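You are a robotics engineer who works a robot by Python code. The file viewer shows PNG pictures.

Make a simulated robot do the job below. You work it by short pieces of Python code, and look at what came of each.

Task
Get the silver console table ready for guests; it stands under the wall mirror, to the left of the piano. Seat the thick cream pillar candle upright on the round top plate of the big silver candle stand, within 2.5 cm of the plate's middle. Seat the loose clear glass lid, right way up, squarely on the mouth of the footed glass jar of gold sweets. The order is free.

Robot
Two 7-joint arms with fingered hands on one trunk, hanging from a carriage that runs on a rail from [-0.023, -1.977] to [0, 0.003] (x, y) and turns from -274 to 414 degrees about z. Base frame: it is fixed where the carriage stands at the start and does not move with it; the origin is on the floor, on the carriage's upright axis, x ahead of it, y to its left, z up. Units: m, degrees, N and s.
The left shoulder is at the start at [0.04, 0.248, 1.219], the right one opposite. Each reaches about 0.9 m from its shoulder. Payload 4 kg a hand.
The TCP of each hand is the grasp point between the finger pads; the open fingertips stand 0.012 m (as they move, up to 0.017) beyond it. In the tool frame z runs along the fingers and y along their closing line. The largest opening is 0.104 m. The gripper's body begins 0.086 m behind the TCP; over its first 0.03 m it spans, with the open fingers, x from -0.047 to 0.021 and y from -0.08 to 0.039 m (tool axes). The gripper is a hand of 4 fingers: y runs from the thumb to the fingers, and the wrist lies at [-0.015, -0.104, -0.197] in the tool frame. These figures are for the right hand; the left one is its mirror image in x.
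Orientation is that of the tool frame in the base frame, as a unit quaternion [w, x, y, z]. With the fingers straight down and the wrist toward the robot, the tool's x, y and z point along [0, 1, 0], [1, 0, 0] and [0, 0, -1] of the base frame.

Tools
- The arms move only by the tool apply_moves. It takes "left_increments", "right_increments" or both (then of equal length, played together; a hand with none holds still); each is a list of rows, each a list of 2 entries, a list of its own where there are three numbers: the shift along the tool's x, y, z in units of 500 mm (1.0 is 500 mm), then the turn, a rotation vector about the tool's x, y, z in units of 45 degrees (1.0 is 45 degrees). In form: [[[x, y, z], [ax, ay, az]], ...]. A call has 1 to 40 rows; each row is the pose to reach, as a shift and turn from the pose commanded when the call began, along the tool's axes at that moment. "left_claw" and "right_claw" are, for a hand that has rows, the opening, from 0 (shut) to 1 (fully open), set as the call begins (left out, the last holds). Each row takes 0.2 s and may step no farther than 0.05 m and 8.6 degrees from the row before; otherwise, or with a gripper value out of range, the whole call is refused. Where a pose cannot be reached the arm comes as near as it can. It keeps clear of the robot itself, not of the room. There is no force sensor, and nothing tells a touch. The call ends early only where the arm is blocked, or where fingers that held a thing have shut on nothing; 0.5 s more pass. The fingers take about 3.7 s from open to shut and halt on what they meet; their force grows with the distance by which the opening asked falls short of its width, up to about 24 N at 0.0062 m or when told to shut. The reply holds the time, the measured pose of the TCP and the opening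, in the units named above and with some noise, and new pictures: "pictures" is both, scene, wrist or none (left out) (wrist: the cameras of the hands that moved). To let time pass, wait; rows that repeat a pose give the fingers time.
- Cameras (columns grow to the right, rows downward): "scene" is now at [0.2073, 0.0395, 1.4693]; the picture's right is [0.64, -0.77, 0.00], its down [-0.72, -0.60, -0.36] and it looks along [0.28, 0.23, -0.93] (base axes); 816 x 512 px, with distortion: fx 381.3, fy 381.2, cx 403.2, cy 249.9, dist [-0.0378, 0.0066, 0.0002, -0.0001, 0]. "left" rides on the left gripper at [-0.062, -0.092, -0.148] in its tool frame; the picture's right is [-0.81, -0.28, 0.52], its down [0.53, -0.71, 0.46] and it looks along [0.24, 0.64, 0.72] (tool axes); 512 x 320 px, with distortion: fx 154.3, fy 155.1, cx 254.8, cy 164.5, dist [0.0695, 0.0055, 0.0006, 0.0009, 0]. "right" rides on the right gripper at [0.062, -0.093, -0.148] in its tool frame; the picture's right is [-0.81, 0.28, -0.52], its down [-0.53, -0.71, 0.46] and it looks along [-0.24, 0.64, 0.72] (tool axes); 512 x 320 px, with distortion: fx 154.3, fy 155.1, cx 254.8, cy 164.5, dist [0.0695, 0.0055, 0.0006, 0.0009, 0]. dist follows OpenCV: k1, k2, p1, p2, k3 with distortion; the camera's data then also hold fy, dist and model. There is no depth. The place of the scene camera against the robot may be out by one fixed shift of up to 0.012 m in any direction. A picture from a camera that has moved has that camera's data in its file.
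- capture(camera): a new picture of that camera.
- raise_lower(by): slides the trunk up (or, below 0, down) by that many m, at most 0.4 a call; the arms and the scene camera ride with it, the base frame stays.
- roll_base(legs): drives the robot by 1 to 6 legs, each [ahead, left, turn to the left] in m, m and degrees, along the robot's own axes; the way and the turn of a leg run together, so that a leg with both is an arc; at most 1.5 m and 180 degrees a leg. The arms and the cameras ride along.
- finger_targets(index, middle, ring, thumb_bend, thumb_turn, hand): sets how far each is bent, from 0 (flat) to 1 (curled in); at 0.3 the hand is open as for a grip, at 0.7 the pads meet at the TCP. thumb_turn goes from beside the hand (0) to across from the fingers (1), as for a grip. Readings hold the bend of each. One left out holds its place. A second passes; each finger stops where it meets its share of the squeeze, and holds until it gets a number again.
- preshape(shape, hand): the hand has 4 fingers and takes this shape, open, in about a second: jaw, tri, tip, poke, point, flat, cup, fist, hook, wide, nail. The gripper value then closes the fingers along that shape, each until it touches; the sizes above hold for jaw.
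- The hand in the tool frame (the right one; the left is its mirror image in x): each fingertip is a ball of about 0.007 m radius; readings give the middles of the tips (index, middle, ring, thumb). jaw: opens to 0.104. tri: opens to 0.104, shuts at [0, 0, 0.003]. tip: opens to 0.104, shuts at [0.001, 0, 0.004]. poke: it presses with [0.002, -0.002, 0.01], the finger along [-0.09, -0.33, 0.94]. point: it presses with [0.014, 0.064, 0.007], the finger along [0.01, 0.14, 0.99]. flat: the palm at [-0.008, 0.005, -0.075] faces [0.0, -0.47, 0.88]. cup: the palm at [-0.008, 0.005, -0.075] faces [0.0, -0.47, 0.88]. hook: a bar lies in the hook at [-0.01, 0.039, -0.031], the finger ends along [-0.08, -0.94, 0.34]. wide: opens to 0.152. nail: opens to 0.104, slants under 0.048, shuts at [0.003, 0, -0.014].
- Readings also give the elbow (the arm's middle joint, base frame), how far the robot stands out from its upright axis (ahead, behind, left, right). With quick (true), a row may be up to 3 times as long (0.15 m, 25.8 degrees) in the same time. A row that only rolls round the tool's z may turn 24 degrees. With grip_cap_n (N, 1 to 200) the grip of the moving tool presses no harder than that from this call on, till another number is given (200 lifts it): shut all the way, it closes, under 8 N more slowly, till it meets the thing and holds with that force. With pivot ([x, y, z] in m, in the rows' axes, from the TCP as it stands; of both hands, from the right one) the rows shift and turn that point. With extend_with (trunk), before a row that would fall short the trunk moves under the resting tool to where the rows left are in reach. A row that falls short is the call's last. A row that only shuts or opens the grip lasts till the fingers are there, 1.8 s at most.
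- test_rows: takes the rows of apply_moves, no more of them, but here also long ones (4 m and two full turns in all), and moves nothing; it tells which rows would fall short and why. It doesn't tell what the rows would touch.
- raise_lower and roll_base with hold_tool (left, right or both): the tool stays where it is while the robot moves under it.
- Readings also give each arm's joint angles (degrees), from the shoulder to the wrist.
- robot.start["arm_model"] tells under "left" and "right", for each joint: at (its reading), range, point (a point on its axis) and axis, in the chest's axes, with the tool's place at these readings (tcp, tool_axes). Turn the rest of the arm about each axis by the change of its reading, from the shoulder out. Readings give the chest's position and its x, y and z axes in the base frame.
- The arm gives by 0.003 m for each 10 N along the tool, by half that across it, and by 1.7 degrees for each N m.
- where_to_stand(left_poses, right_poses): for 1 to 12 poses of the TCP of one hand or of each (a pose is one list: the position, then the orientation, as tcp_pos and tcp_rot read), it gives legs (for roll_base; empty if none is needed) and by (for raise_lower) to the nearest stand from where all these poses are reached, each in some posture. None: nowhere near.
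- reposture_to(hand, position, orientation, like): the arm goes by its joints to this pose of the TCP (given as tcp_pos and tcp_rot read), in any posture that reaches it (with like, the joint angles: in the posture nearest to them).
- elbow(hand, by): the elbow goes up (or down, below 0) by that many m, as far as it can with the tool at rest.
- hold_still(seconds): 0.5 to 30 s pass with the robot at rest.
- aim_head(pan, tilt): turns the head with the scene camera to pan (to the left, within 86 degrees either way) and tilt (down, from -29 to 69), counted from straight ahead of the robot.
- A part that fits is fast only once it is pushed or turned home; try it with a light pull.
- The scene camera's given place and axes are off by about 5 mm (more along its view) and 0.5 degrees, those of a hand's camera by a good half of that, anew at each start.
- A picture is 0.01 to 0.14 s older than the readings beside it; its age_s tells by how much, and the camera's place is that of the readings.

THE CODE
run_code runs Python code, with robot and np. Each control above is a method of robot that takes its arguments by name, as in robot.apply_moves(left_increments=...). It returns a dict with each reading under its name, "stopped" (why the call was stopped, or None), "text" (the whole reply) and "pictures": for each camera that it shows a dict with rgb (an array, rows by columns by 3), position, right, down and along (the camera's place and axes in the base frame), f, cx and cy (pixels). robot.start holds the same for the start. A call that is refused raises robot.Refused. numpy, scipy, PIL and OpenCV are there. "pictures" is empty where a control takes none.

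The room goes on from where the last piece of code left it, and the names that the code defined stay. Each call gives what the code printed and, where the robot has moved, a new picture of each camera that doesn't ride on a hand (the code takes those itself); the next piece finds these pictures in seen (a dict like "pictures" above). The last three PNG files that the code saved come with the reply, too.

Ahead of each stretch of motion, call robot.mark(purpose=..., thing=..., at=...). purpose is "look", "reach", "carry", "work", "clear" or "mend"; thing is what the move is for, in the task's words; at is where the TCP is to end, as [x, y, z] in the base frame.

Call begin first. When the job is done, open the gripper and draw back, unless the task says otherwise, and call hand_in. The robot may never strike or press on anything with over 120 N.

Request:
begin()

```text
The code runs in /workdir/runs/start0.
t: 0.0
left_tcp_pos: [0.3384, 0.4001, 1.3223]
left_tcp_rot: [0.001, 0.707, 0.707, 0.0]
left_opening: 0.1035
left_shape: jaw
left_bend: [0.3, 0.3, 0.3, 0.3, 0.97]
left_fingertips: [[-0.0063, 0.0585, 0.0033], [0.0112, 0.0589, 0.0043], [0.0279, 0.0596, 0.0005], [0.0002, -0.0589, 0.0025]]
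left_joint angles: [44.9, 102.3, 6.4, 119.4, 107.8, -96.3, 30.2]
left_elbow: [0.0106, 0.5644, 1.2928]
right_tcp_pos: [0.5267, 0.0545, 1.2273]
right_tcp_rot: [0.0, 0.708, 0.707, 0.0]
right_opening: 0.1038
right_shape: jaw
right_bend: [0.3, 0.3, 0.3, 0.3, 0.97]
right_fingertips: [[0.0055, 0.0584, 0.0023], [-0.0112, 0.0588, 0.0034], [-0.0287, 0.0588, -0.0007], [-0.0008, -0.0591, 0.0015]]
right_joint angles: [113.7, 13.6, -84.9, 90.3, -102.9, 91.9, -104.1]
right_elbow: [0.3326, -0.2943, 1.3517]
trunk travel left (down, up): [-0.341, 0.422]
robot x, y, heading: [0.0012, 0.0026, -0.0]
stands out: [0.603, 0.094, 0.64, 0.358]
chest position: [0.0001, -0.0013, 1.2192]
chest axes: [[1.0, 0.0, 0.0], [0.0, 1.0, 0.0], [0.0, 0.0, 1.0]]
head pan, tilt: [39.9, 68.8]
at 0 s; pictures: scene
```

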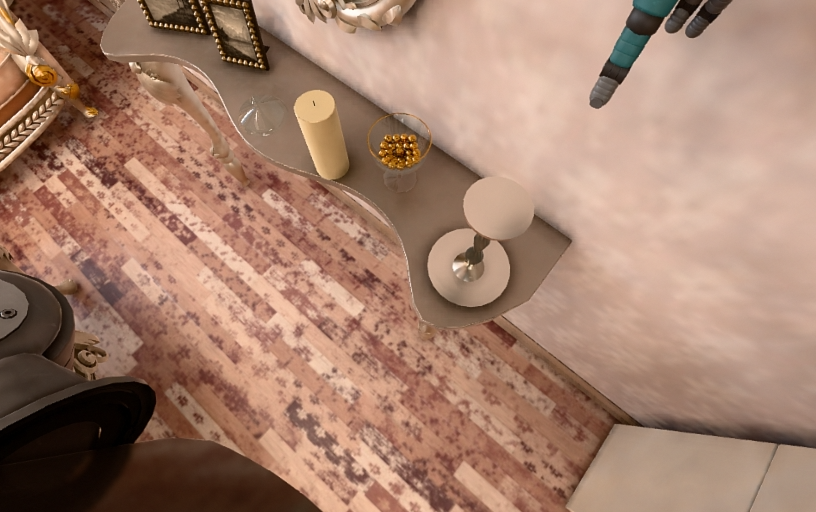

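```python
import numpy as np, cv2, json
from PIL import Image
print(robot.start.keys())
print(robot.start['arm_model'])
P0={}
for c in ['scene','left','right']:
    r=robot.capture(camera=c)
    p=r['pictures'][c]; P0[c]=p
    print(c,{k:v for k,v in p.items() if k!='rgb'})
    im=Image.fromarray(p['rgb'])
    im.resize((im.width*2,im.height*2),Image.LANCZOS).save(f'{c}0.png')
print(r['text'])
```

```text
dict_keys(['stopped', 'text', 't', 'left_tcp_pos', 'left_tcp_rot', 'left_opening', 'left_shape', 'left_bend', 'left_fingertips', 'left_joint angles', 'left_elbow', 'right_tcp_pos', 'right_tcp_rot', 'right_opening', 'right_shape', 'right_bend', 'right_fingertips', 'right_joint angles', 'right_elbow', 'trunk travel left (down, up)', 'robot x, y, heading', 'stands out', 'chest position', 'chest axes', 'head pan, tilt', 'pictures', 'arm_model'])
{'left': {'at': [44.9, 102.3, 6.37, 119.38, 107.8, -96.25, 30.21], 'range': [[-66.0, 170.0], [-23.0, 147.0], [-147.0, 147.0], [2.0, 144.0], [-164.0, 164.0], [-115.0, 115.0], [-172.0, 172.0]], 'point': [[0.04, 0.1765, 0.0], [0.04, 0.2483, 0.0], [0.0253, 0.3434, 0.0147], [0.0105, 0.5646, 0.0729], [0.0857, 0.5342, 0.1567], [0.234, 0.4146, 0.3011], [0.2671, 0.4146, 0.2572]], 'axis': [[0.0, -1.0, 0.0], [0.7083, 0.0, 0.7059], [0.1504, -0.977, -0.151], [0.764, 0.2118, -0.6094], [-0.6205, 0.5, -0.6041], [-0.4019, -0.8643, -0.3025], [-0.6018, 0.0003, 0.7986]], 'slides': [False, False, False, False, False, False, False], 'tcp': [0.3385, 0.3996, 0.1039], 'tool_axes': [[0.0001, 1.0, -0.0003], [1.0, -0.0001, 0.0], [0.0, -0.0003, -1.0]]}, 'right': {'at': [113.73, 13.58, -84.85, 90.26, -102.89, 91.94, -104.13], 'range': [[-66.0, 170.0], [-23.0, 147.0], [-147.0, 147.0], [2.0, 144.0], [-164.0, 164.0], [-115.0, 115.0], [-172.0, 172.0]], 'point': [[0.04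, -0.1765, 0.0], [0.04, -0.2483, 0.0], [0.1266, -0.2711, 0.0381], [0.3342, -0.2947, 0.1324], [0.3812, -0.1927, 0.164], [0.4228, 0.0389, 0.2058], [0.4559, 0.039, 0.1618]], 'axis': [[0.0, -1.0, 0.0], [0.4024, 0.0, -0.9155], [0.8899, -0.2348, 0.3911], [-0.4201, -0.0872, 0.9033], [0.174, 0.9692, 0.1745], [-0.7745, 0.2441, -0.5835], [0.6019, 0.0008, -0.7986]], 'slides': [False, False, False, False, False, False, False], 'tcp': [0.5272, 0.0541, 0.0085], 'tool_axes': [[-0.0005, 1.0, 0.0006], [1.0, 0.0005, 0.0001], [0.0001, 0.0006, -1.0]]}}
scene {'position': array([0.2073, 0.0395, 1.4693]), 'right': array([ 0.6409, -0.7676,  0.    ]), 'down': array([-0.7155, -0.5973, -0.3624]), 'along': array([ 0.2782,  0.2322, -0.932 ]), 'f': 381.3, 'cx': 403.2, 'cy': 249.9, 'fy': 381.2, 'dist': array([-0.0378,  0.0066,  0.0002, -0.0001,  0.    ]), 'model': 'radial', 'age_s': 0.027}
left {'position': array([0.2459, 0.3362, 1.4713]), 'right': array([-0.275 , -0.8106, -0.517 ]), 'down': array([-0.7132,  0.5326, -0.4558]), 'along': array([ 0.6448,  0.2434, -0.7246]), 'f': 154.3, 'cx': 254.8, 'cy': 164.5, 'fy': 155.1, 'dist': array([0.0695, 0.0055, 0.0006, 0.0009, 0.    ]), 'model': 'radial', 'age_s': 0.027}
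right {'position': array([0.435 , 0.1165, 1.375 ]), 'right': array([ 0.2766, -0.8095,  0.5179]), 'down': array([-0.7119, -0.5347, -0.4554]), 'along': array([ 0.6456, -0.2428, -0.7241]), 'f': 154.3, 'cx': 254.8, 'cy': 164.5, 'fy': 155.1, 'dist': array([0.0695, 0.0055, 0.0006, 0.0009, 0.    ]), 'model': 'radial', 'age_s': 0.033}
taken
at 0 s; pictures: scene0.png, left0.png, right0.png
```

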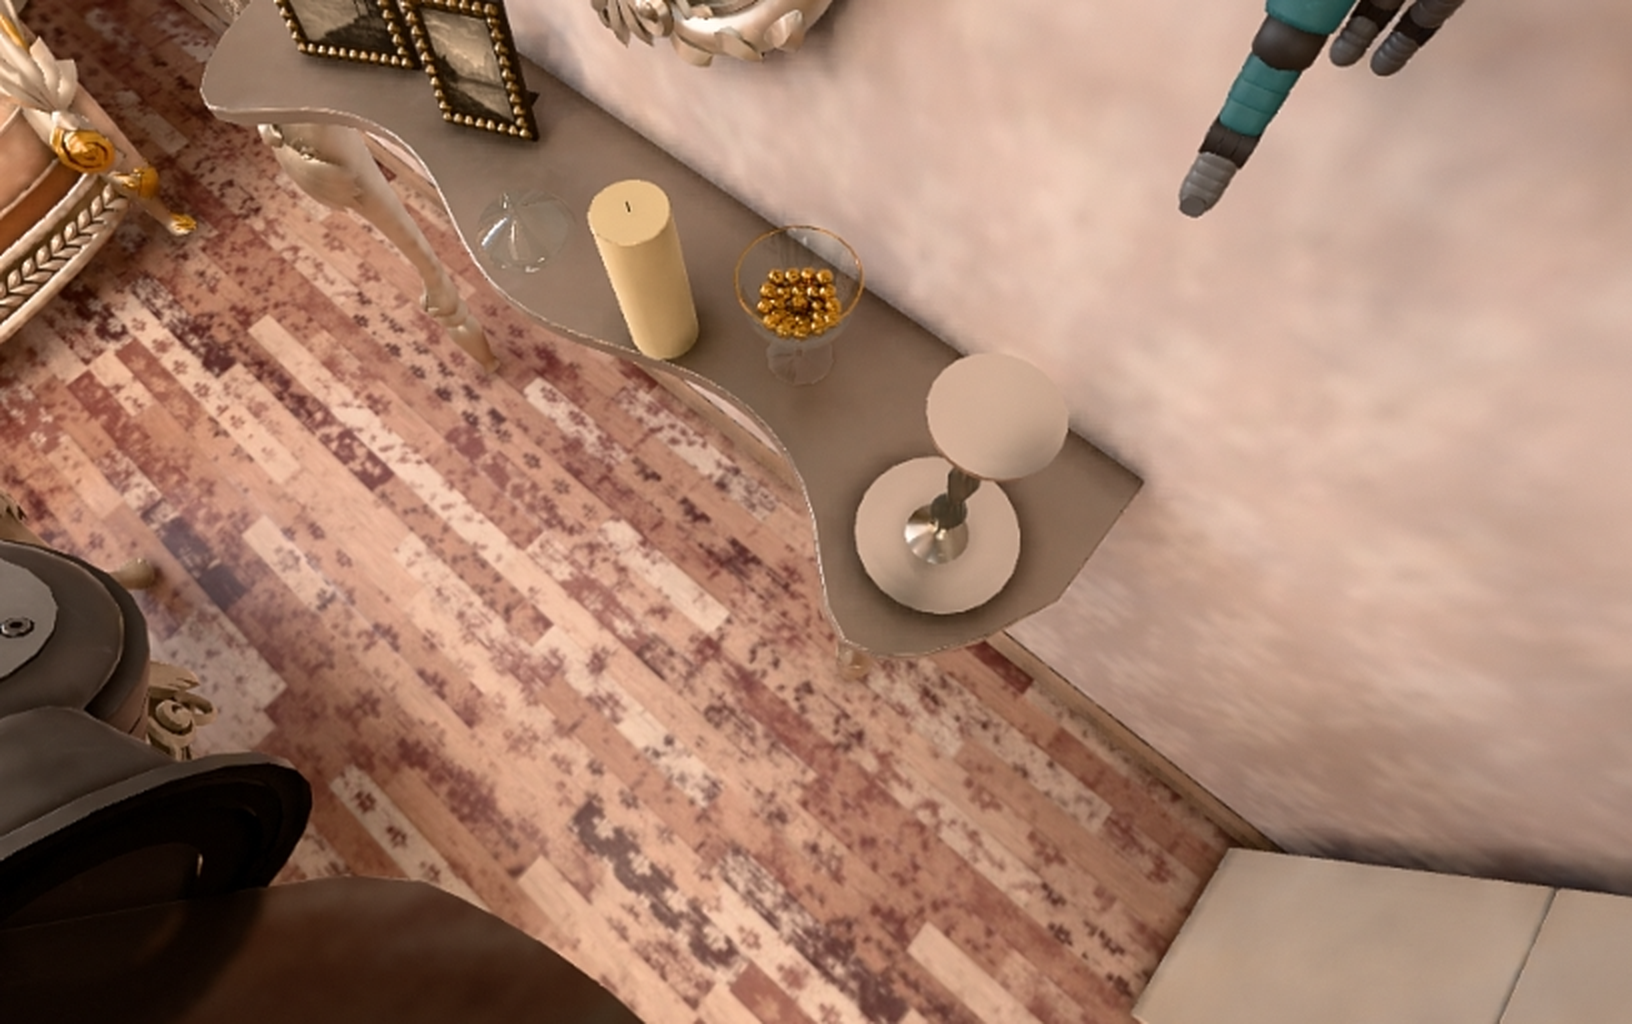

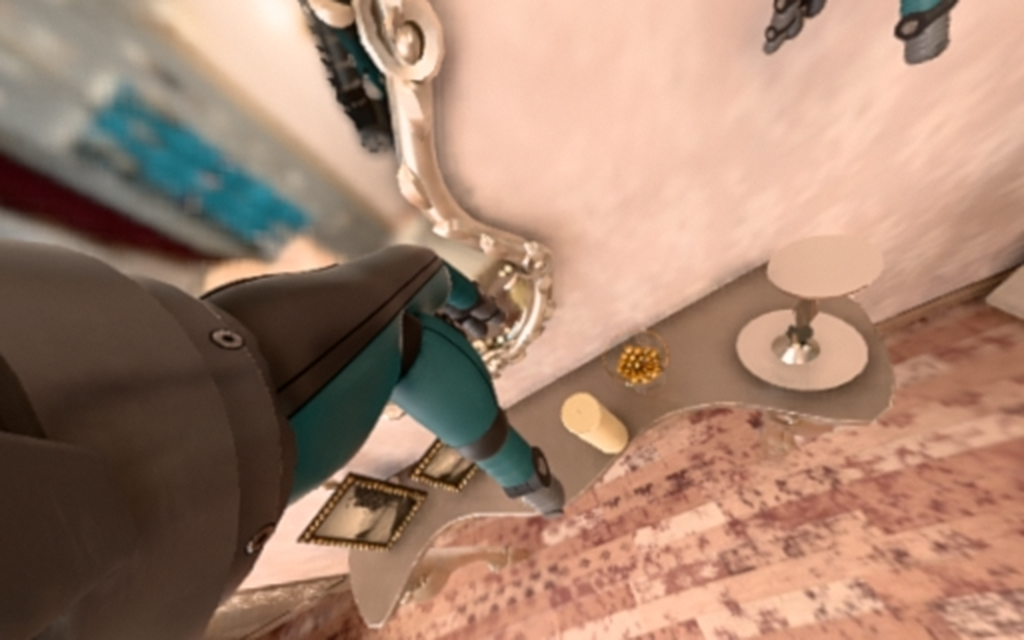

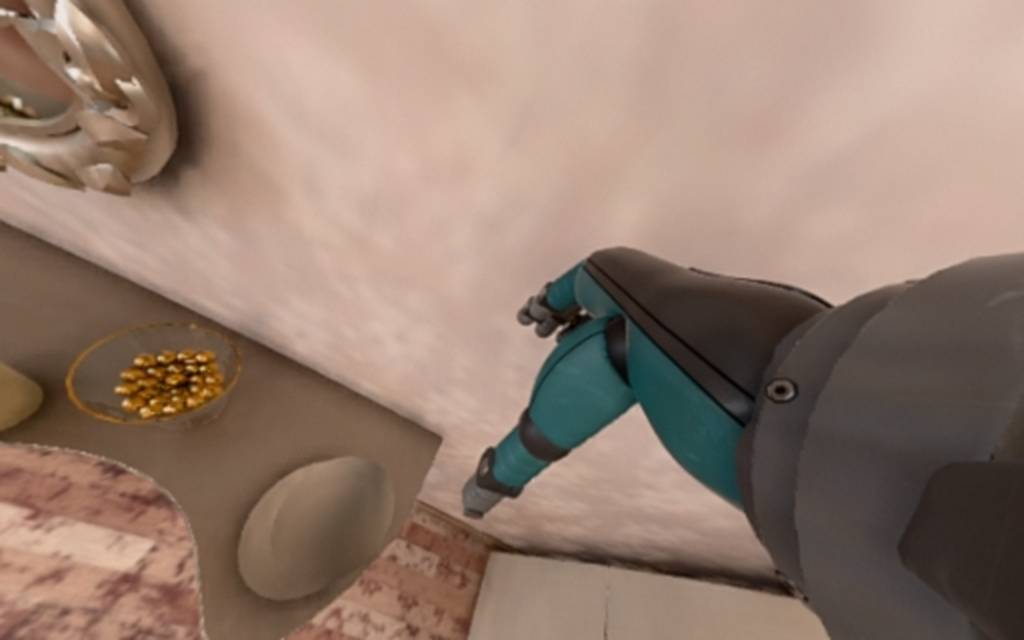

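```python
from scipy.spatial.transform import Rotation as Rot
from scipy.optimize import least_squares
def K(p): return np.array([[p['f'],0,p['cx']],[0,p['fy'],p['cy']],[0,0,1.]])
def Rc(p): return np.array([p['right'],p['down'],p['along']]).T
def ray(p,uv):
    n=cv2.undistortPointsIter(np.array([[uv]],float),K(p),np.array(p['dist']),None,None,(3,100,1e-9))[0,0]
    d=Rc(p)@np.array([n[0],n[1],1]); return np.array(p['position']),d/np.linalg.norm(d)
def proj(p,X):
    X=np.atleast_2d(X).astype(float); c=(X-p['position'])@Rc(p)
    return cv2.projectPoints(c,np.zeros(3),np.zeros(3),K(p),np.array(p['dist']))[0][:,0]
def onz(p,uv,z):
    o,d=ray(p,uv); return o+d*(z-o[2])/d[2]
def tri(obs):
    A=np.zeros((3,3));b=np.zeros(3)
    for p,uv in obs:
        o,d=ray(p,uv);M=np.eye(3)-np.outer(d,d);A+=M;b+=M@o
    X=np.linalg.solve(A,b)
    return X,[np.round(proj(p,X)[0]-uv,1) for p,uv in obs]
from PIL import ImageDraw
def crop(p,box,s,name,pts=None,grid=10,gain=None,curves=None):
    a=p['rgb']
    im=Image.fromarray(a).crop(box)
    if gain:
        b=np.asarray(im).astype(float); m=np.median(b,axis=(0,1)); im=Image.fromarray(np.clip((b-m)*gain+128,0,255).astype(np.uint8))
    im=im.resize((im.width*s,im.height*s),Image.BICUBIC)
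    d=ImageDraw.Draw(im)
    f=lambda u,v:((u-box[0]+.5)*s,(v-box[1]+.5)*s)
    if grid:
        for u in range((box[0]//grid+1)*grid,box[2],grid):
            x=f(u,0)[0]; d.line([(x,0),(x,8)],fill='cyan'); d.text((x+2,8),str(u),fill='cyan')
        for v in range((box[1]//grid+1)*grid,box[3],grid):
            y=f(0,v)[1]; d.line([(0,y),(8,y)],fill='cyan'); d.text((10,y-4),str(v),fill='cyan')
        for u in range((box[0]//grid+1)*grid,box[2],grid):
            for v in range((box[1]//grid+1)*grid,box[3],grid):
                x,y=f(u,v); d.point([(x,y),(x+1,y),(x,y+1),(x-1,y),(x,y-1)],fill='cyan')
    if pts is not None:
        for u,v in pts:
            x,y=f(u,v); d.ellipse([x-1.2,y-1.2,x+1.2,y+1.2],fill='red')
    im.save(name)
crop(P0['scene'],(225,75,365,190),9,'a.png')
crop(P0['scene'],(355,100,585,335),5,'b.png')
crop(P0['left'],(250,105,460,270),6,'c.png')
```

```text
at 0 s; pictures: a.png, b.png, c.png
```

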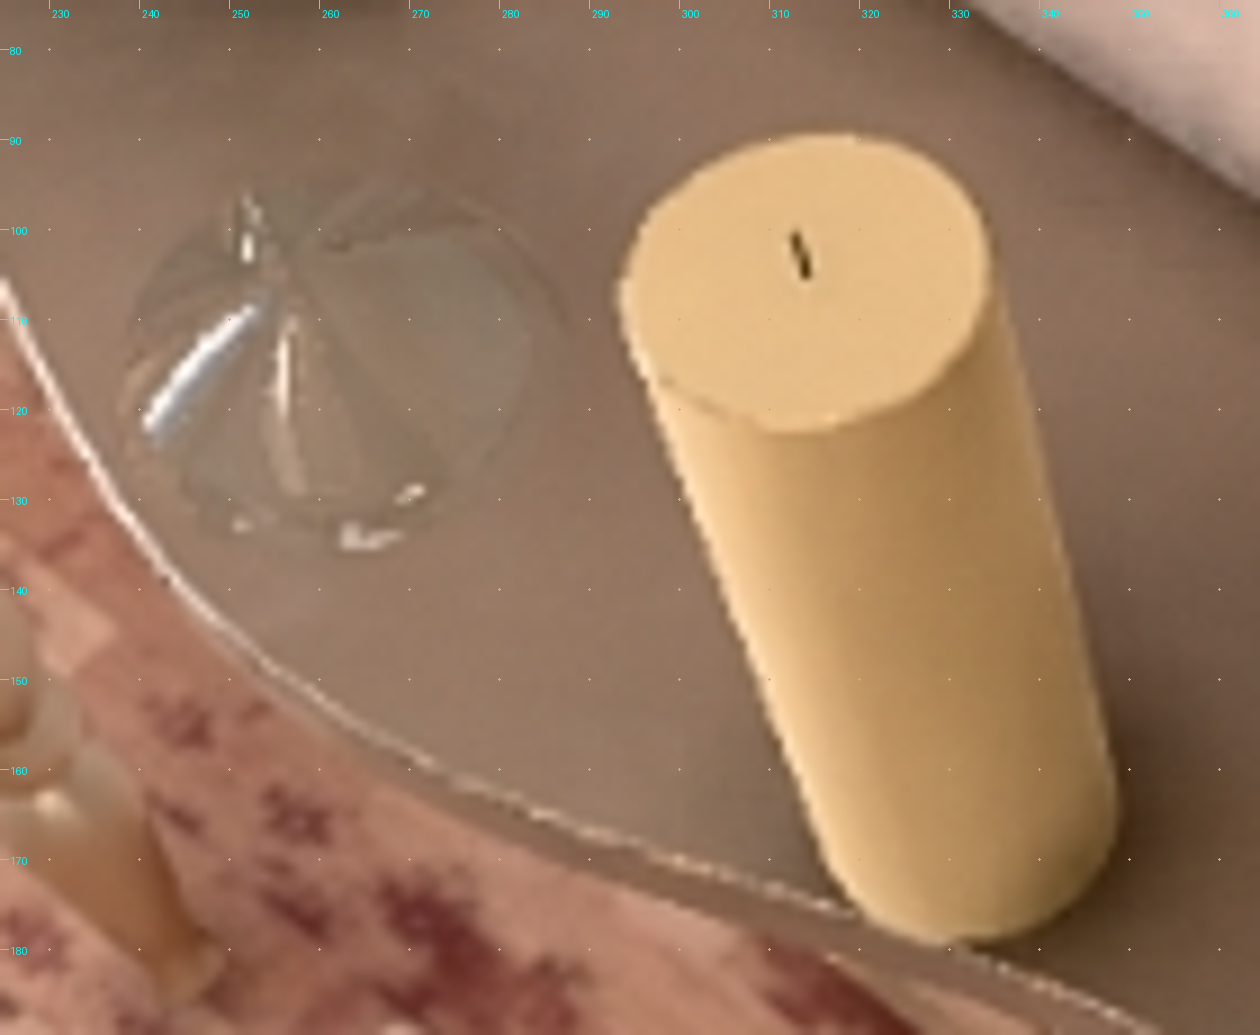

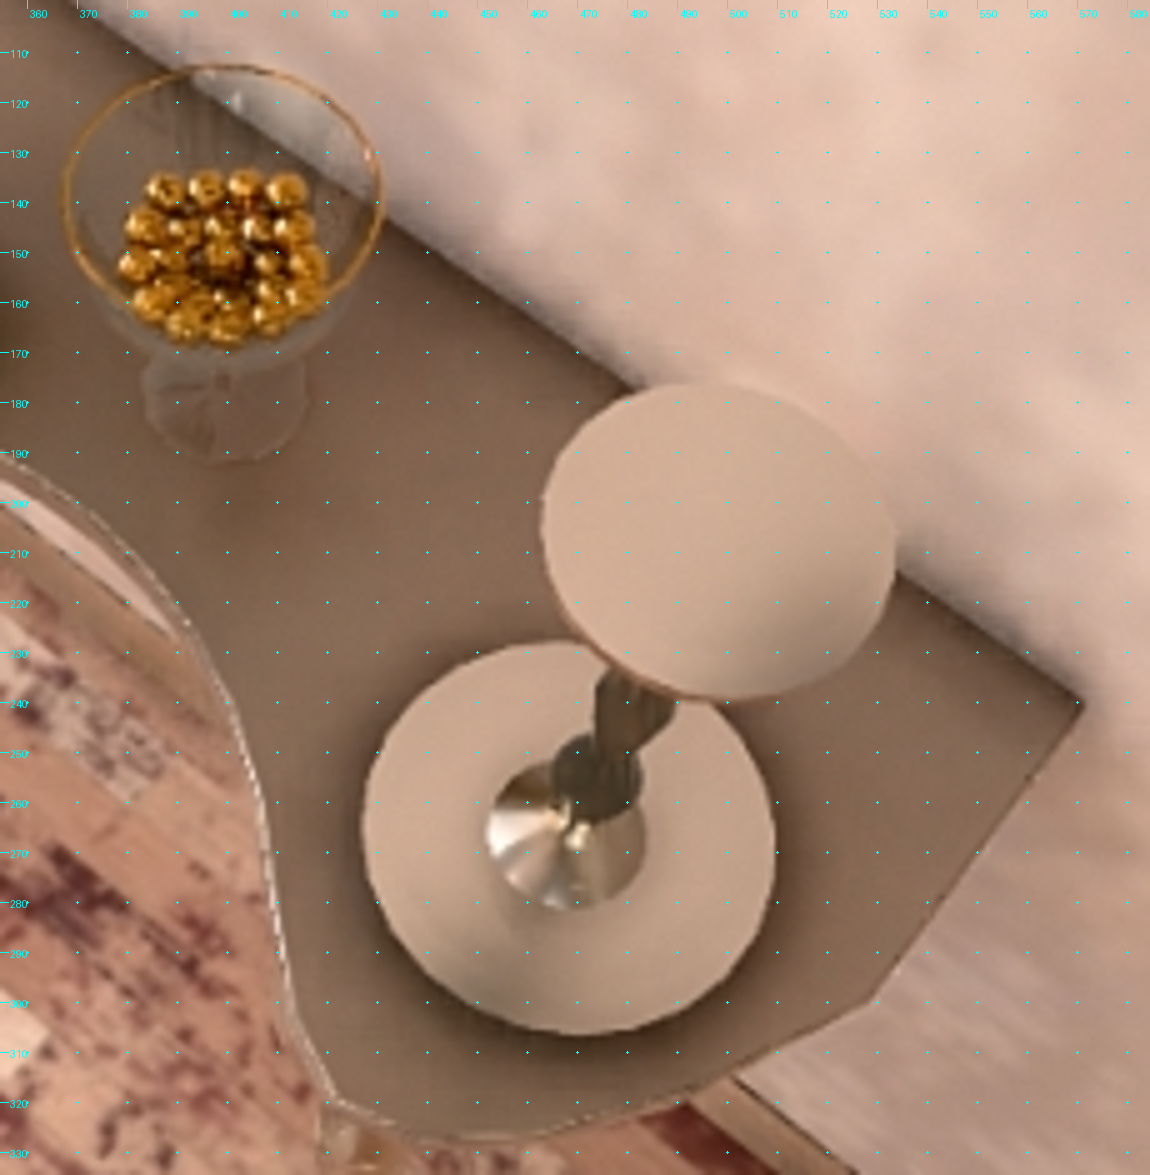

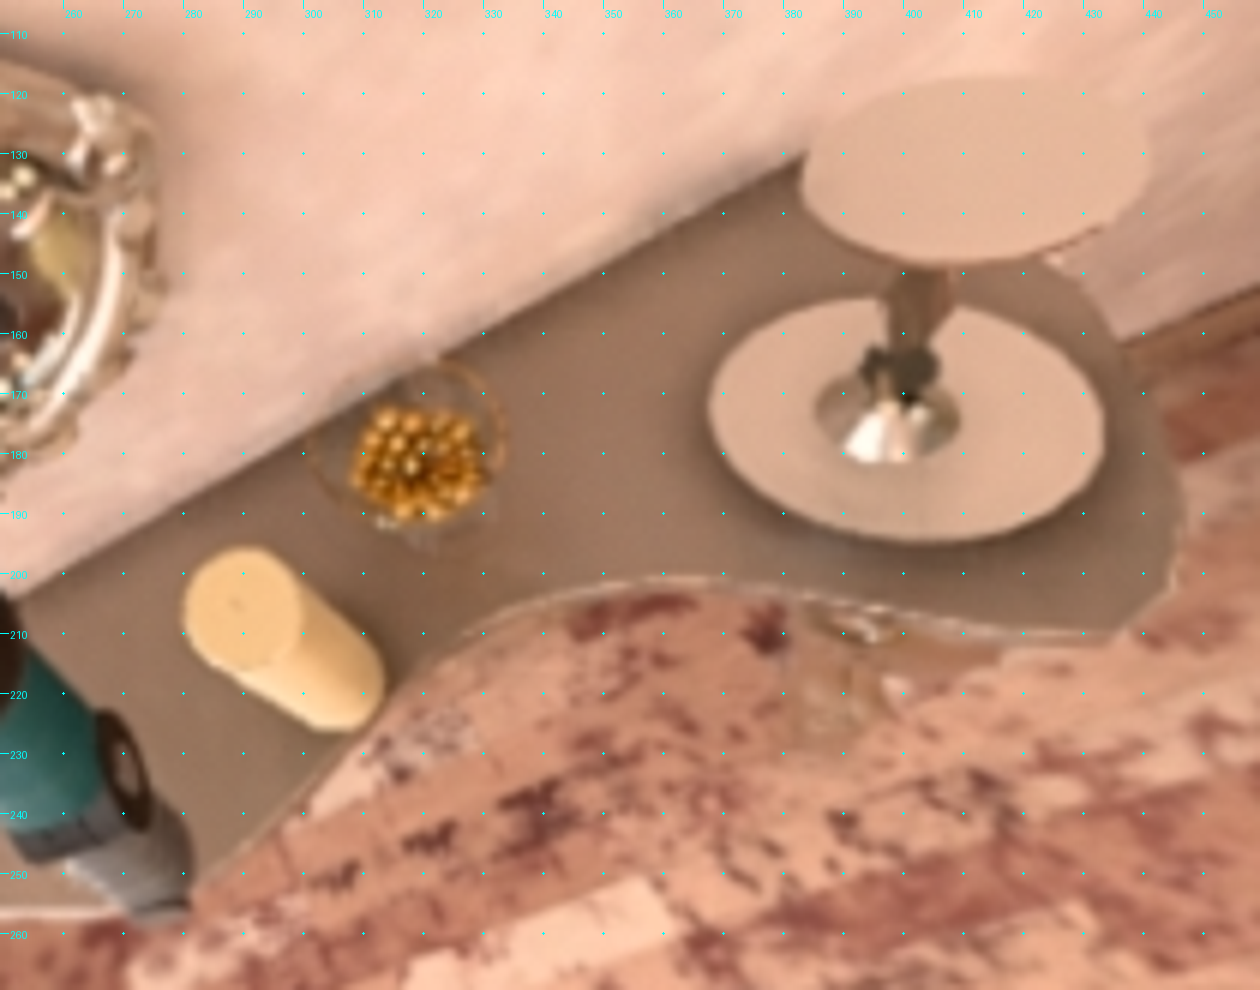

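```python
def avgcap(c,n=8):
    ps=[robot.capture(camera=c)['pictures'][c] for i in range(n)]
    p=dict(ps[-1]); p['rgb']=np.round(np.mean([q['rgb'].astype(float) for q in ps],axis=0)).astype(np.uint8)
    for k in ['position','right','down','along']: p[k]=np.mean([q[k] for q in ps],axis=0)
    return p
A0={c:avgcap(c) for c in ['scene','left','right']}
crop(A0['scene'],(228,85,298,145),16,'a.png',gain=4)
crop(A0['right'],(0,140,240,320),5,'b.png')
print(tri([(P0['scene'],(314,105)),(P0['left'],(289.6,205.6))]))
print(tri([(P0['scene'],(571.5,240.5)),(P0['right'],(221,218.5))]))
print(A0['left']['position'],A0['right']['position'],A0['scene']['position'])
```

```text
(array([0.45508123, 0.44101393, 0.97259571]), [array([-1.3,  1.4]), array([-0.4, -0.9])])
(array([ 0.63494899, -0.03055602,  0.79085248]), [array([0.5, 0. ]), array([-0.2,  0. ])])
[0.2459 0.3362 1.4713] [0.435  0.1165 1.375 ] [0.2073 0.0395 1.4693]
at 0 s; pictures: a.png, b.png
```

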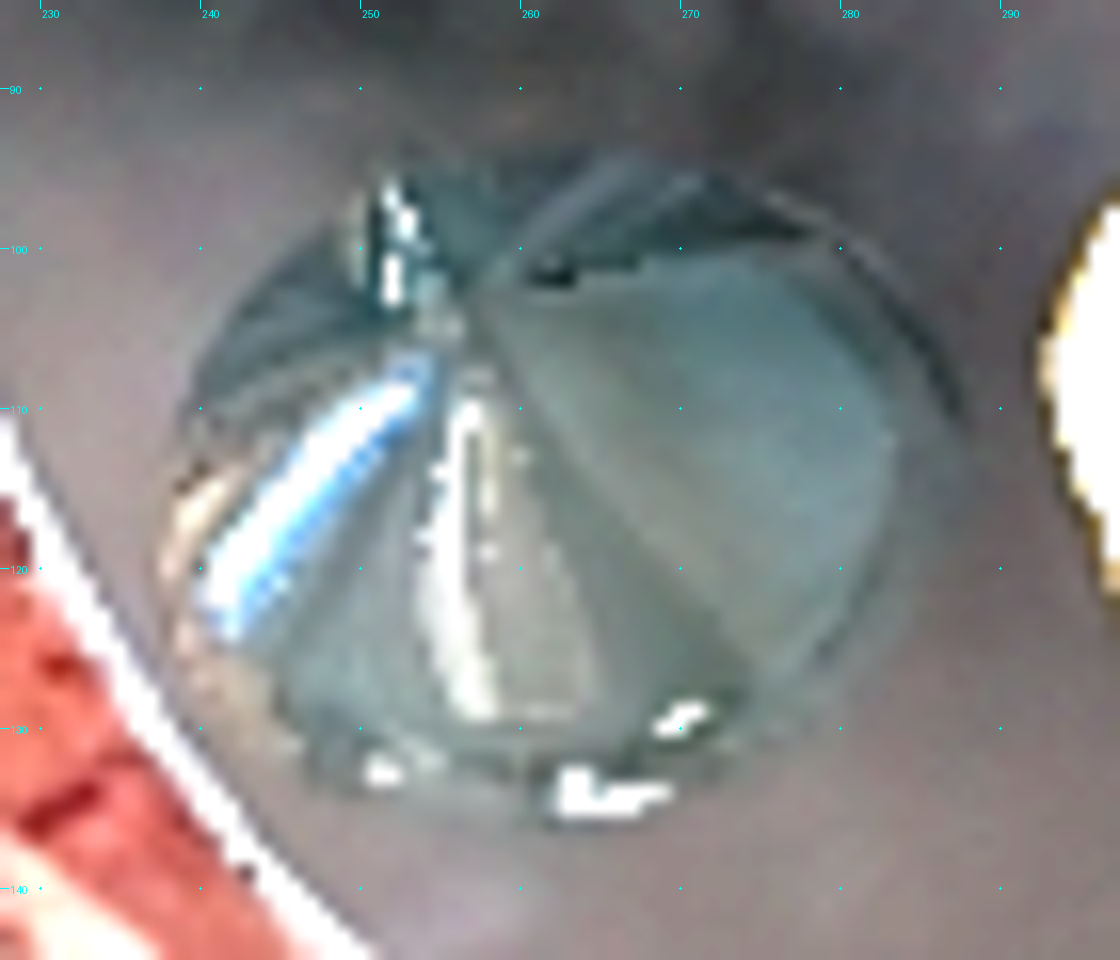

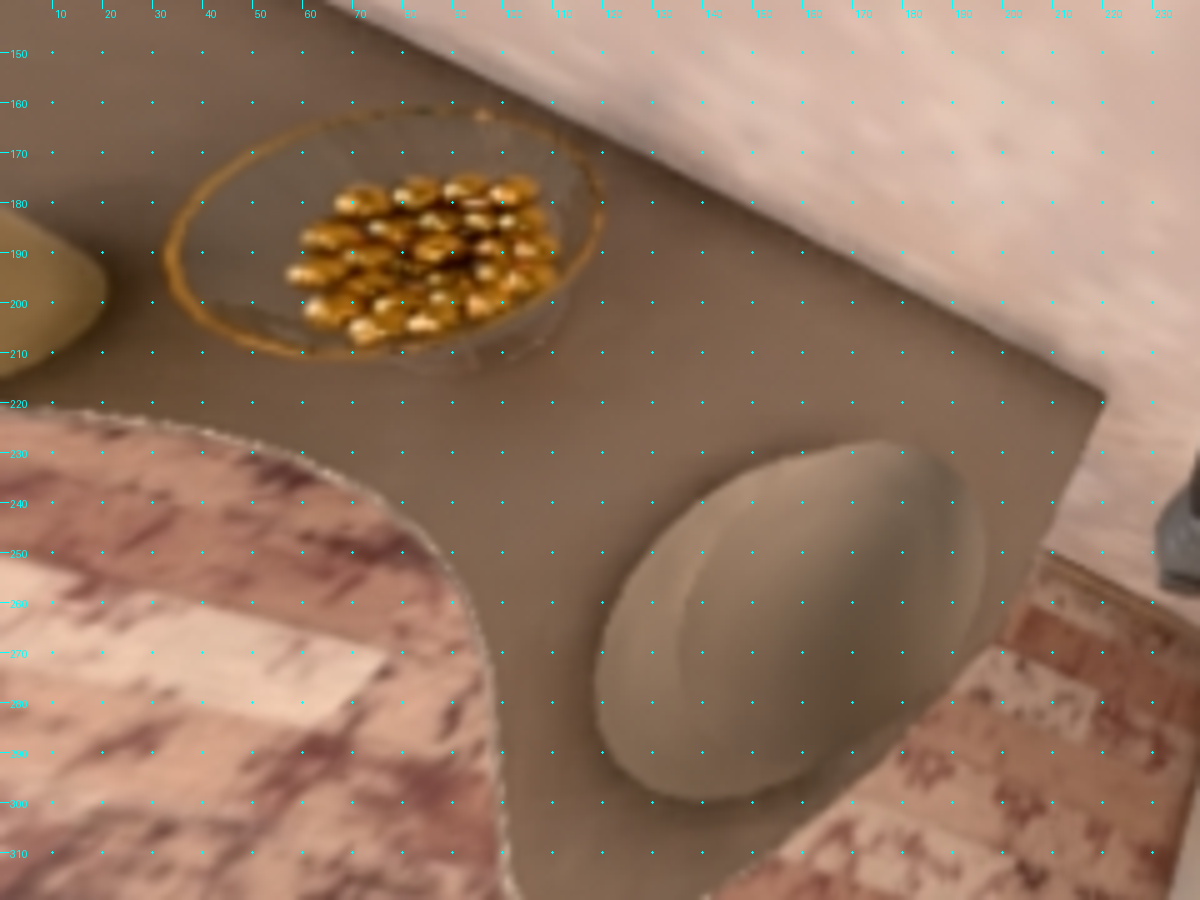

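```python
def cp(pts,x0,y0,s): return np.array([[x0+x/s-.5,y0+y/s-.5] for x,y in pts])
def circ(c,r,n=360):
    t=np.linspace(0,2*np.pi,n,endpoint=False); return np.c_[c[0]+r*np.cos(t),c[1]+r*np.sin(t),np.full(n,c[2])]
obs={
'rim':[('scene',cp([(66,200),(82,135),(130,88),(230,66),(320,92),(368,140),(382,200),(360,262),(330,288),(80,255),(115,295)],355,100,5)),
       ('left',cp([(308,448),(325,490),(350,513),(503,425),(490,388),(460,365),(497,465)],250,105,6)),
       ('right',cp([(170,255),(200,195),(260,150),(350,117),(440,109),(520,123),(580,160),(601,205),(580,260),(185,305),(240,343),(320,356)],0,140,5))],
'plate':[('scene',cp([(541,515),(560,450),(620,398),(700,381),(780,397),(850,450),(896,545),(880,620),(820,677),(730,698),(640,678),(570,615)],355,100,5)),
       ('left',cp([(802,185),(820,135),(880,95),(1000,75),(1100,100),(1150,160),(1110,220),(1040,252),(960,262),(880,250),(830,225)],250,105,6)),
       ('right',cp([(677,650),(695,570),(750,495),(820,452),(880,440),(950,470),(984,550),(960,650),(700,725)],0,140,5))],
'foot':[('scene',cp([(362,825),(385,735),(450,670),(550,641),(740,745),(776,850),(750,950),(680,1013),(580,1034),(470,1000),(390,920)],355,100,5)),
       ('left',cp([(708,410),(735,350),(800,310),(860,298),(980,312),(1060,355),(1104,425),(1080,490),(1010,530),(930,542),(830,525),(745,475)],250,105,6)),
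       ('right',cp([(595,675),(610,600),(660,525),(730,475),(610,745),(650,785),(705,800),(780,788)],0,140,5))],
'ctop':[('scene',cp([(619,295),(645,215),(720,158),(830,133),(920,155),(975,210),(990,265),(960,350),(890,405),(790,432),(700,410),(645,365)],225,75,9)),
       ('left',cp([(183,605),(200,565),(245,546),(285,565),(303,610),(285,655),(245,670),(203,650)],250,105,6))],
'cbot':[('scene',cp([(835,880),(880,925),(960,943),(1040,922),(1100,865),(1118,810)],225,75,9)),
       ('left',cp([(300,722),(335,732),(370,715),(384,680),(375,648)],250,105,6)),
       ('right',cp([(107,285),(95,320),(50,358),(5,376),(98,262)],0,140,5))],
'jfoot':[('scene',cp([(142,385),(155,430),(190,455),(232,463),(280,447),(306,410),(305,370)],355,100,5))],
'lid':[('scene',cp([(158,560),(185,410),(250,290),(330,225),(620,150),(760,185),(880,255),(965,400),(930,590),(830,700),(700,790),(560,825),(330,785),(200,690)],228,85,16))],
}
def adj(p,e):
    q=dict(p); R=Rot.from_rotvec(e[3:6]).as_matrix()@Rc(p); q['position']=p['position']+e[:3]
    q['right'],q['down'],q['along']=R.T; return q
def cres(p,uvs,c,r):
    out=[]
    for uv in uvs:
        X=onz(p,uv,c[2]); v=X[:2]-c[:2]; n=np.linalg.norm(v); Y=np.r_[c[:2]+v/n*r,c[2]]
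        T=Y+np.r_[-v[1],v[0],0]/n*1e-3
        a,b=proj(p,[Y,T]); t=(b-a)/np.linalg.norm(b-a); d=uv-a
        out.append(d[0]*t[1]-d[1]*t[0])
    return out
def unpack(x):
    zt=x[0]
    C={'rim':(x[1:4],x[4]),'plate':(x[5:8],x[8]),'foot':(np.r_[x[5:7],x[9]],x[10]),'ctop':(x[11:14],x[14]),'cbot':(np.r_[x[11:13],zt],x[14]),
       'jfoot':(np.r_[x[1:3],zt+.002],x[15]),'lid':(np.r_[x[16:18],zt+.005],x[18])}
    E={c:x[19+6*i:25+6*i] for i,c in enumerate(['scene','left','right'])}
    return zt,C,E
def res(x):
    zt,C,E=unpack(x); cams={c:adj(A0[c],E[c]) for c in E}
    o=[]
    for k,l in obs.items():
        for c,uv in l: o+=list(np.array(cres(cams[c],uv,*C[k]))/0.5)
    X=onz(cams['scene'],(571.5,240.5),zt); o+=list((proj(cams['right'],X)[0]-(221,218.5))/.6)
    o+=list(E['scene'][:3]/.007)+list(E['scene'][3:]/np.radians(.4))
    for c in ['left','right']: o+=list(E[c][:3]/.0025)+list(E[c][3:]/np.radians(.25))
    return o
x0=np.r_[.79,.53,.32,.93,.05,.46,.07,1.0,.05,.8,.075,.455,.44,.97,.03,.035,.43,.58,.05,np.zeros(18)]
s=least_squares(res,x0,x_scale=.01)
np.set_printoptions(precision=4,suppress=True,linewidth=150)
zt,C,E=unpack(s.x); print(zt,np.sqrt(np.mean(s.fun**2)))
for k in C: print(k,C[k])
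for k in E: print(k,E[k][:3],np.degrees(E[k][3:]))
print(np.sqrt(np.diag(np.linalg.inv(s.jac.T@s.jac)))[:19])
cams={c:adj(A0[c],E[c]) for c in E}
o,d=ray(cams['scene'],(254,98)); c=C['lid'][0]; t=np.dot(c[:2]-o[:2],d[:2])/np.dot(d[:2],d[:2]); print('knob',o+t*d,t)
o,d=ray(cams['scene'],(256,104)); t=np.dot(c[:2]-o[:2],d[:2])/np.dot(d[:2],d[:2]); print('apex',o+t*d,t)
```

```text
0.7496314780807812 0.8089544727293289
rim (array([0.5364, 0.3153, 0.8861]), np.float64(0.057554181708741846))
plate (array([0.4616, 0.0837, 1.0148]), np.float64(0.04607514057523099))
foot (array([0.4616, 0.0837, 0.7744]), np.float64(0.07837143589398358))
ctop (array([0.468 , 0.4491, 0.9332]), np.float64(0.036075308549848084))
cbot (array([0.468 , 0.4491, 0.7496]), np.float64(0.036075308549848084))
jfoot (array([0.5364, 0.3153, 0.7516]), np.float64(0.035661150312215256))
lid (array([0.463 , 0.6652, 0.7546]), np.float64(0.05945280928671678))
scene [-0.0004 -0.0069 -0.0137] [-0.2681  0.2542 -0.1784]
left [-0.0004  0.0004 -0.0012] [-0.0924 -0.1472  0.0336]
right [0.0004 0.0004 0.0029] [-0.0684  0.2606  0.0025]
[0.0091 0.0032 0.0025 0.0073 0.0008 0.0024 0.0024 0.0056 0.0006 0.0088 0.001  0.0027 0.0038 0.0067 0.0005 0.0007 0.003  0.0064 0.0008]
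knob [0.4625 0.6654 0.8075] 0.9411886231991378
apex [0.4608 0.6661 0.7901] 0.9532701021815722
at 0 s; pictures: none, as the robot has not moved
```

```python
def warp(p,origin,ex,ey,nx,ny,st):
    g=np.mgrid[0:ny,0:nx].astype(float)
    X=np.array(origin)+g[1][...,None]*st*np.array(ex)+g[0][...,None]*st*np.array(ey)
    uv=proj(p,X.reshape(-1,3)).reshape(ny,nx,2).astype(np.float32)
    c=(X-p['position'])@Rc(p); bad=(c[...,2]<0.05)|(np.hypot(c[...,0],c[...,1])>2.2*c[...,2]); uv[bad]=-10
    return cv2.remap(p['rgb'],uv[...,0],uv[...,1],cv2.INTER_CUBIC)
W={c:warp(cams[c],(0.75,1.4,0),(0,-1,0),(-1,0,0),500,300,.004) for c in cams}
Image.fromarray(np.vstack([W[c] for c in cams])).resize((1000,1800)).save('a.png')
def qR(q): return Rot.from_quat([q[1],q[2],q[3],q[0]])
def Rq(R): q=R.as_quat(); return [float(q[3]),float(q[0]),float(q[1]),float(q[2])]
def tips(r,h): return np.array(r[h+'_tcp_pos'])+qR(r[h+'_tcp_rot']).apply(np.array(r[h+'_fingertips']))
T=tips(robot.start,'right')
crop(A0['scene'],(570,0,750,125),7,'b.png',pts=list(proj(A0['scene'],T))+list(proj(cams['scene'],T)))
print(proj(A0['scene'],T),proj(cams['scene'],T))
crop(A0['left'],(370,0,490,50),10,'c.png',pts=list(proj(A0['left'],T)))
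print(np.round(s.fun,1))
```

```text
[[652.3868  36.5444]
 [668.6758  46.192 ]
 [689.7522  51.8637]
 [596.7959 117.6318]] [[653.9442  15.5583]
 [670.801   25.4007]
 [692.6676  30.8492]
 [596.6008  97.6605]]
[ 1.1  0.1 -0.5  0.5  0.  -0.4 -0.2 -0.1  1.4  0.  -0.6 -1.4 -1.  -1.3  0.2 -1.  -0.9  0.5  0.8  0.9  0.3 -0.4 -0.2  0.1  0.4 -0.1  0.7 -0.4 -1.2
 -0.1  0.3 -0.9 -0.7 -0.2 -0.2  1.  -0.6 -0.6  0.2  0.3 -0.8  0.2  0.1 -0.5 -0.6  0.2  1.9  0.3 -0.4 -0.5  0.1  1.   1.3  0.6 -0.2 -0.6 -0.1 -0.2
  1.4  0.4 -1.9  0.1  0.2 -0.1  0.3  0.4  2.3  0.4 -1.2 -1.   0.2  1.6  1.4 -0.3  0.4 -0.1 -0.2  0.1  0.4 -0.3 -0.6 -0.4 -0.3  0.6  1.2  0.4 -2.1
 -3.  -1.5  1.2  0.8 -0.5 -2.2  0.3 -0.2  0.5  0.1 -0.   0.6  0.7  0.4  0.3 -0.6  0.2  0.7 -0.6 -0.9 -0.8 -0.3 -0.5 -0.8  0.3  1.2  0.1 -0.2  0.2
  0.3  0.5  0.1 -1.8 -0.7  0.1 -0.4 -1.   0.4  0.1 -0.8  0.2 -1.  -0.1 -0.   0.5 -0.1 -0.5 -0.   0.2  1.5  1.  -1.5 -1.9 -0.9  0.8  1.   0.5 -0.1
  0.3 -1.3 -1.2  0.4  0.4  0.3  0.6 -0.1 -1.  -2.  -0.7  0.6 -0.4 -0.1  0.2 -0.5 -0.4 -0.6  0.1  0.2  0.2  1.2 -0.3  1.   0. ]
at 0 s; pictures: a.png, b.png, c.png
```

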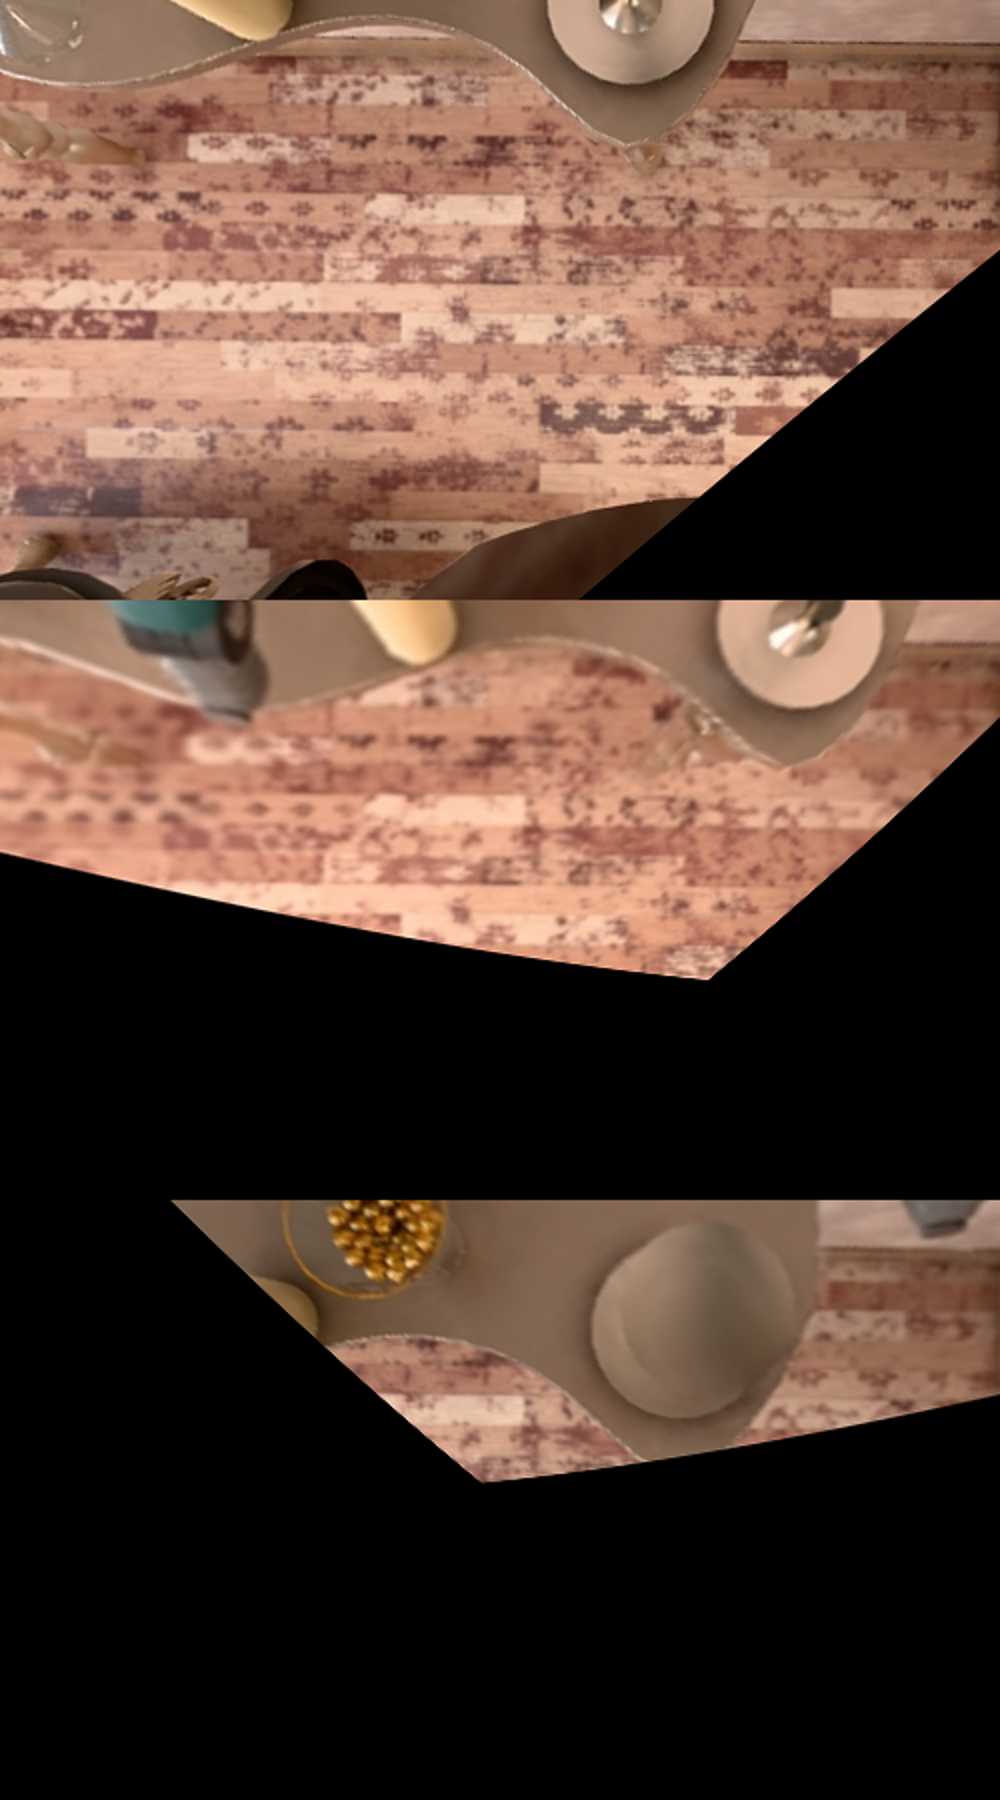

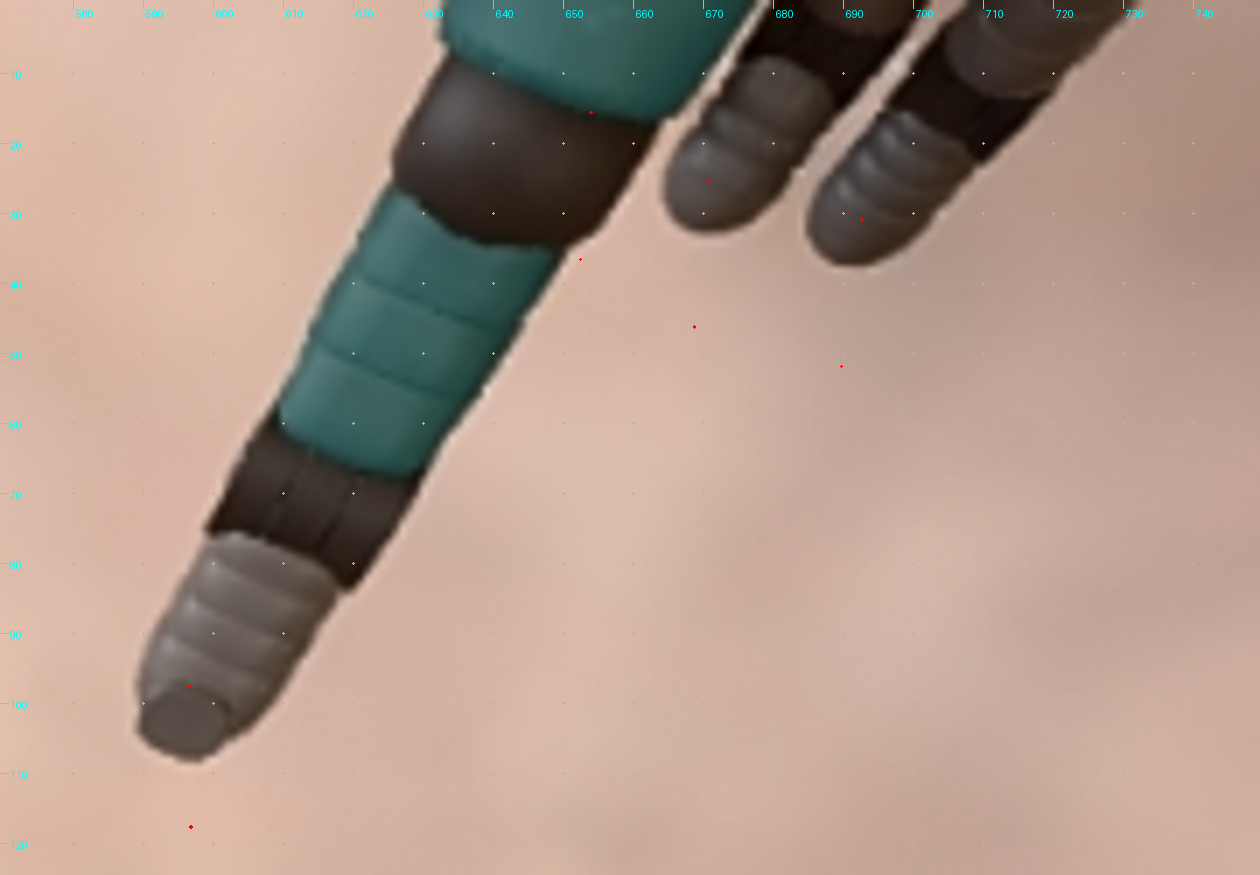

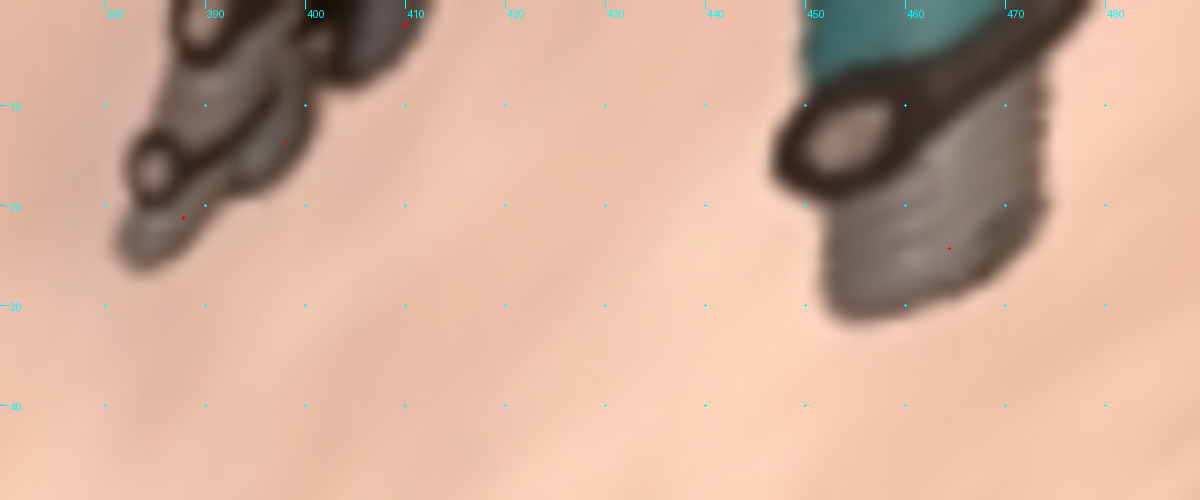

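```python
def match_plane(pa,pb,origin,ex,ey,nx,ny,st,half=18,srch=8,step=24,thr=.85,blur=1.5):
    f=lambda p:cv2.GaussianBlur(cv2.cvtColor(warp(p,origin,ex,ey,nx,ny,st),cv2.COLOR_RGB2GRAY).astype(np.float32),(0,0),blur)
    a,b=f(pa),f(pb); out=[]
    ah=a-cv2.GaussianBlur(a,(0,0),8); bh=b-cv2.GaussianBlur(b,(0,0),8)
    m=half+srch
    for y in range(m,ny-m-1,step):
        for x in range(m,nx-m-1,step):
            if a[y-m:y+m+1,x-m:x+m+1].min()<5 or b[y-m:y+m+1,x-m:x+m+1].min()<5: continue
            t=ah[y-half:y+half+1,x-half:x+half+1]
            gy,gx=np.gradient(t); ev=np.linalg.eigvalsh([[np.mean(gx*gx),np.mean(gx*gy)],[np.mean(gx*gy),np.mean(gy*gy)]])
            if ev[0]<0.15*ev[1]: continue
            R=cv2.matchTemplate(bh[y-m:y+m+1,x-m:x+m+1],t,cv2.TM_CCOEFF_NORMED)
            j,i=np.unravel_index(R.argmax(),R.shape)
            if R[j,i]<thr or min(i,j)==0 or max(i,j)==2*srch: continue
            di=.5*(R[j,i-1]-R[j,i+1])/(R[j,i-1]-2*R[j,i]+R[j,i+1]); dj=.5*(R[j-1,i]-R[j+1,i])/(R[j-1,i]-2*R[j,i]+R[j+1,i])
            Xa=np.array(origin)+st*(x*np.array(ex)+y*np.array(ey)); Xb=Xa+st*((i+di-srch)*np.array(ex)+(j+dj-srch)*np.array(ey))
            out.append((proj(pa,Xa)[0],proj(pb,Xb)[0],Xa,Xb-Xa))
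    return out
FM={c:match_plane(cams['scene'],cams[c],(0.65,1.4,0),(0,-1,0),(-1,0,0),520,260,.004,thr=.8,step=24 if c=='left' else 12,half=18 if c=='left' else 14,srch=5) for c in ['left','right']}
print({c:len(FM[c]) for c in FM})
T0=T.copy()
def res2(x):
    o=res(x); zt,C,E=unpack(x); cm={c:adj(A0[c],E[c]) for c in E}
    for c in FM:
        for ua,ub,_,_ in FM[c]: o+=list((proj(cm[c],onz(cm['scene'],ua,0))[0]-ub)/.3)
    o+=list(((proj(cm['scene'],T0[1:])-np.array([[672,25],[692.3,30],[597.8,98.5]]))/1.5).ravel())
    return o
s2=least_squares(res2,s.x,x_scale=.01,loss='soft_l1')
zt,C,E=unpack(s2.x); print(zt,np.sqrt(np.mean(s2.fun**2)))
for k in C: print(k,C[k])
for k in E: print(k,E[k][:3],np.degrees(E[k][3:]))
print(np.sqrt(np.diag(np.linalg.inv(s2.jac.T@s2.jac)))[:19])
cams={c:adj(A0[c],E[c]) for c in E}
print('back edge',[onz(cams['scene'],uv,zt) for uv in [(571.5,240.5),(480,175.5),(340,80),(270,33)]])
crop(A0['scene'],(280,0,440,50),8,'a.png')
crop(A0['left'],(130,0,300,220),5,'b.png')
crop(A0['right'],(0,0,120,110),8,'c.png')
```

```text
{'left': 47, 'right': 43}
0.7481684861051754 0.7314986446907751
rim (array([0.5366, 0.317 , 0.8847]), np.float64(0.05777646767234577))
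plate (array([0.4619, 0.0845, 1.013 ]), np.float64(0.046312298241168726))
foot (array([0.4619, 0.0845, 0.7714]), np.float64(0.07863488531433717))
ctop (array([0.4678, 0.451 , 0.9322]), np.float64(0.03612359473828295))
cbot (array([0.4678, 0.451 , 0.7482]), np.float64(0.03612359473828295))
jfoot (array([0.5366, 0.317 , 0.7502]), np.float64(0.035812886363300545))
lid (array([0.4625, 0.668 , 0.7532]), np.float64(0.059477053346179025))
scene [-0.0011 -0.0074 -0.0137] [-0.183   0.2449 -0.1177]
left [-0.0003  0.0015 -0.0022] [-0.0229 -0.149  -0.034 ]
right [0.0004 0.0014 0.0038] [-0.0885  0.2524  0.0583]
[0.003  0.0022 0.0016 0.0027 0.0004 0.002  0.0009 0.0022 0.0003 0.0029 0.0005 0.0022 0.0022 0.0024 0.0003 0.0006 0.0026 0.0033 0.0006]
back edge [array([ 0.6473, -0.0431,  0.7482]), array([0.652 , 0.1879, 0.7482]), array([0.6552, 0.6045, 0.7482]), array([0.6569, 0.8562, 0.7482])]
at 0 s; pictures: a.png, b.png, c.png
```

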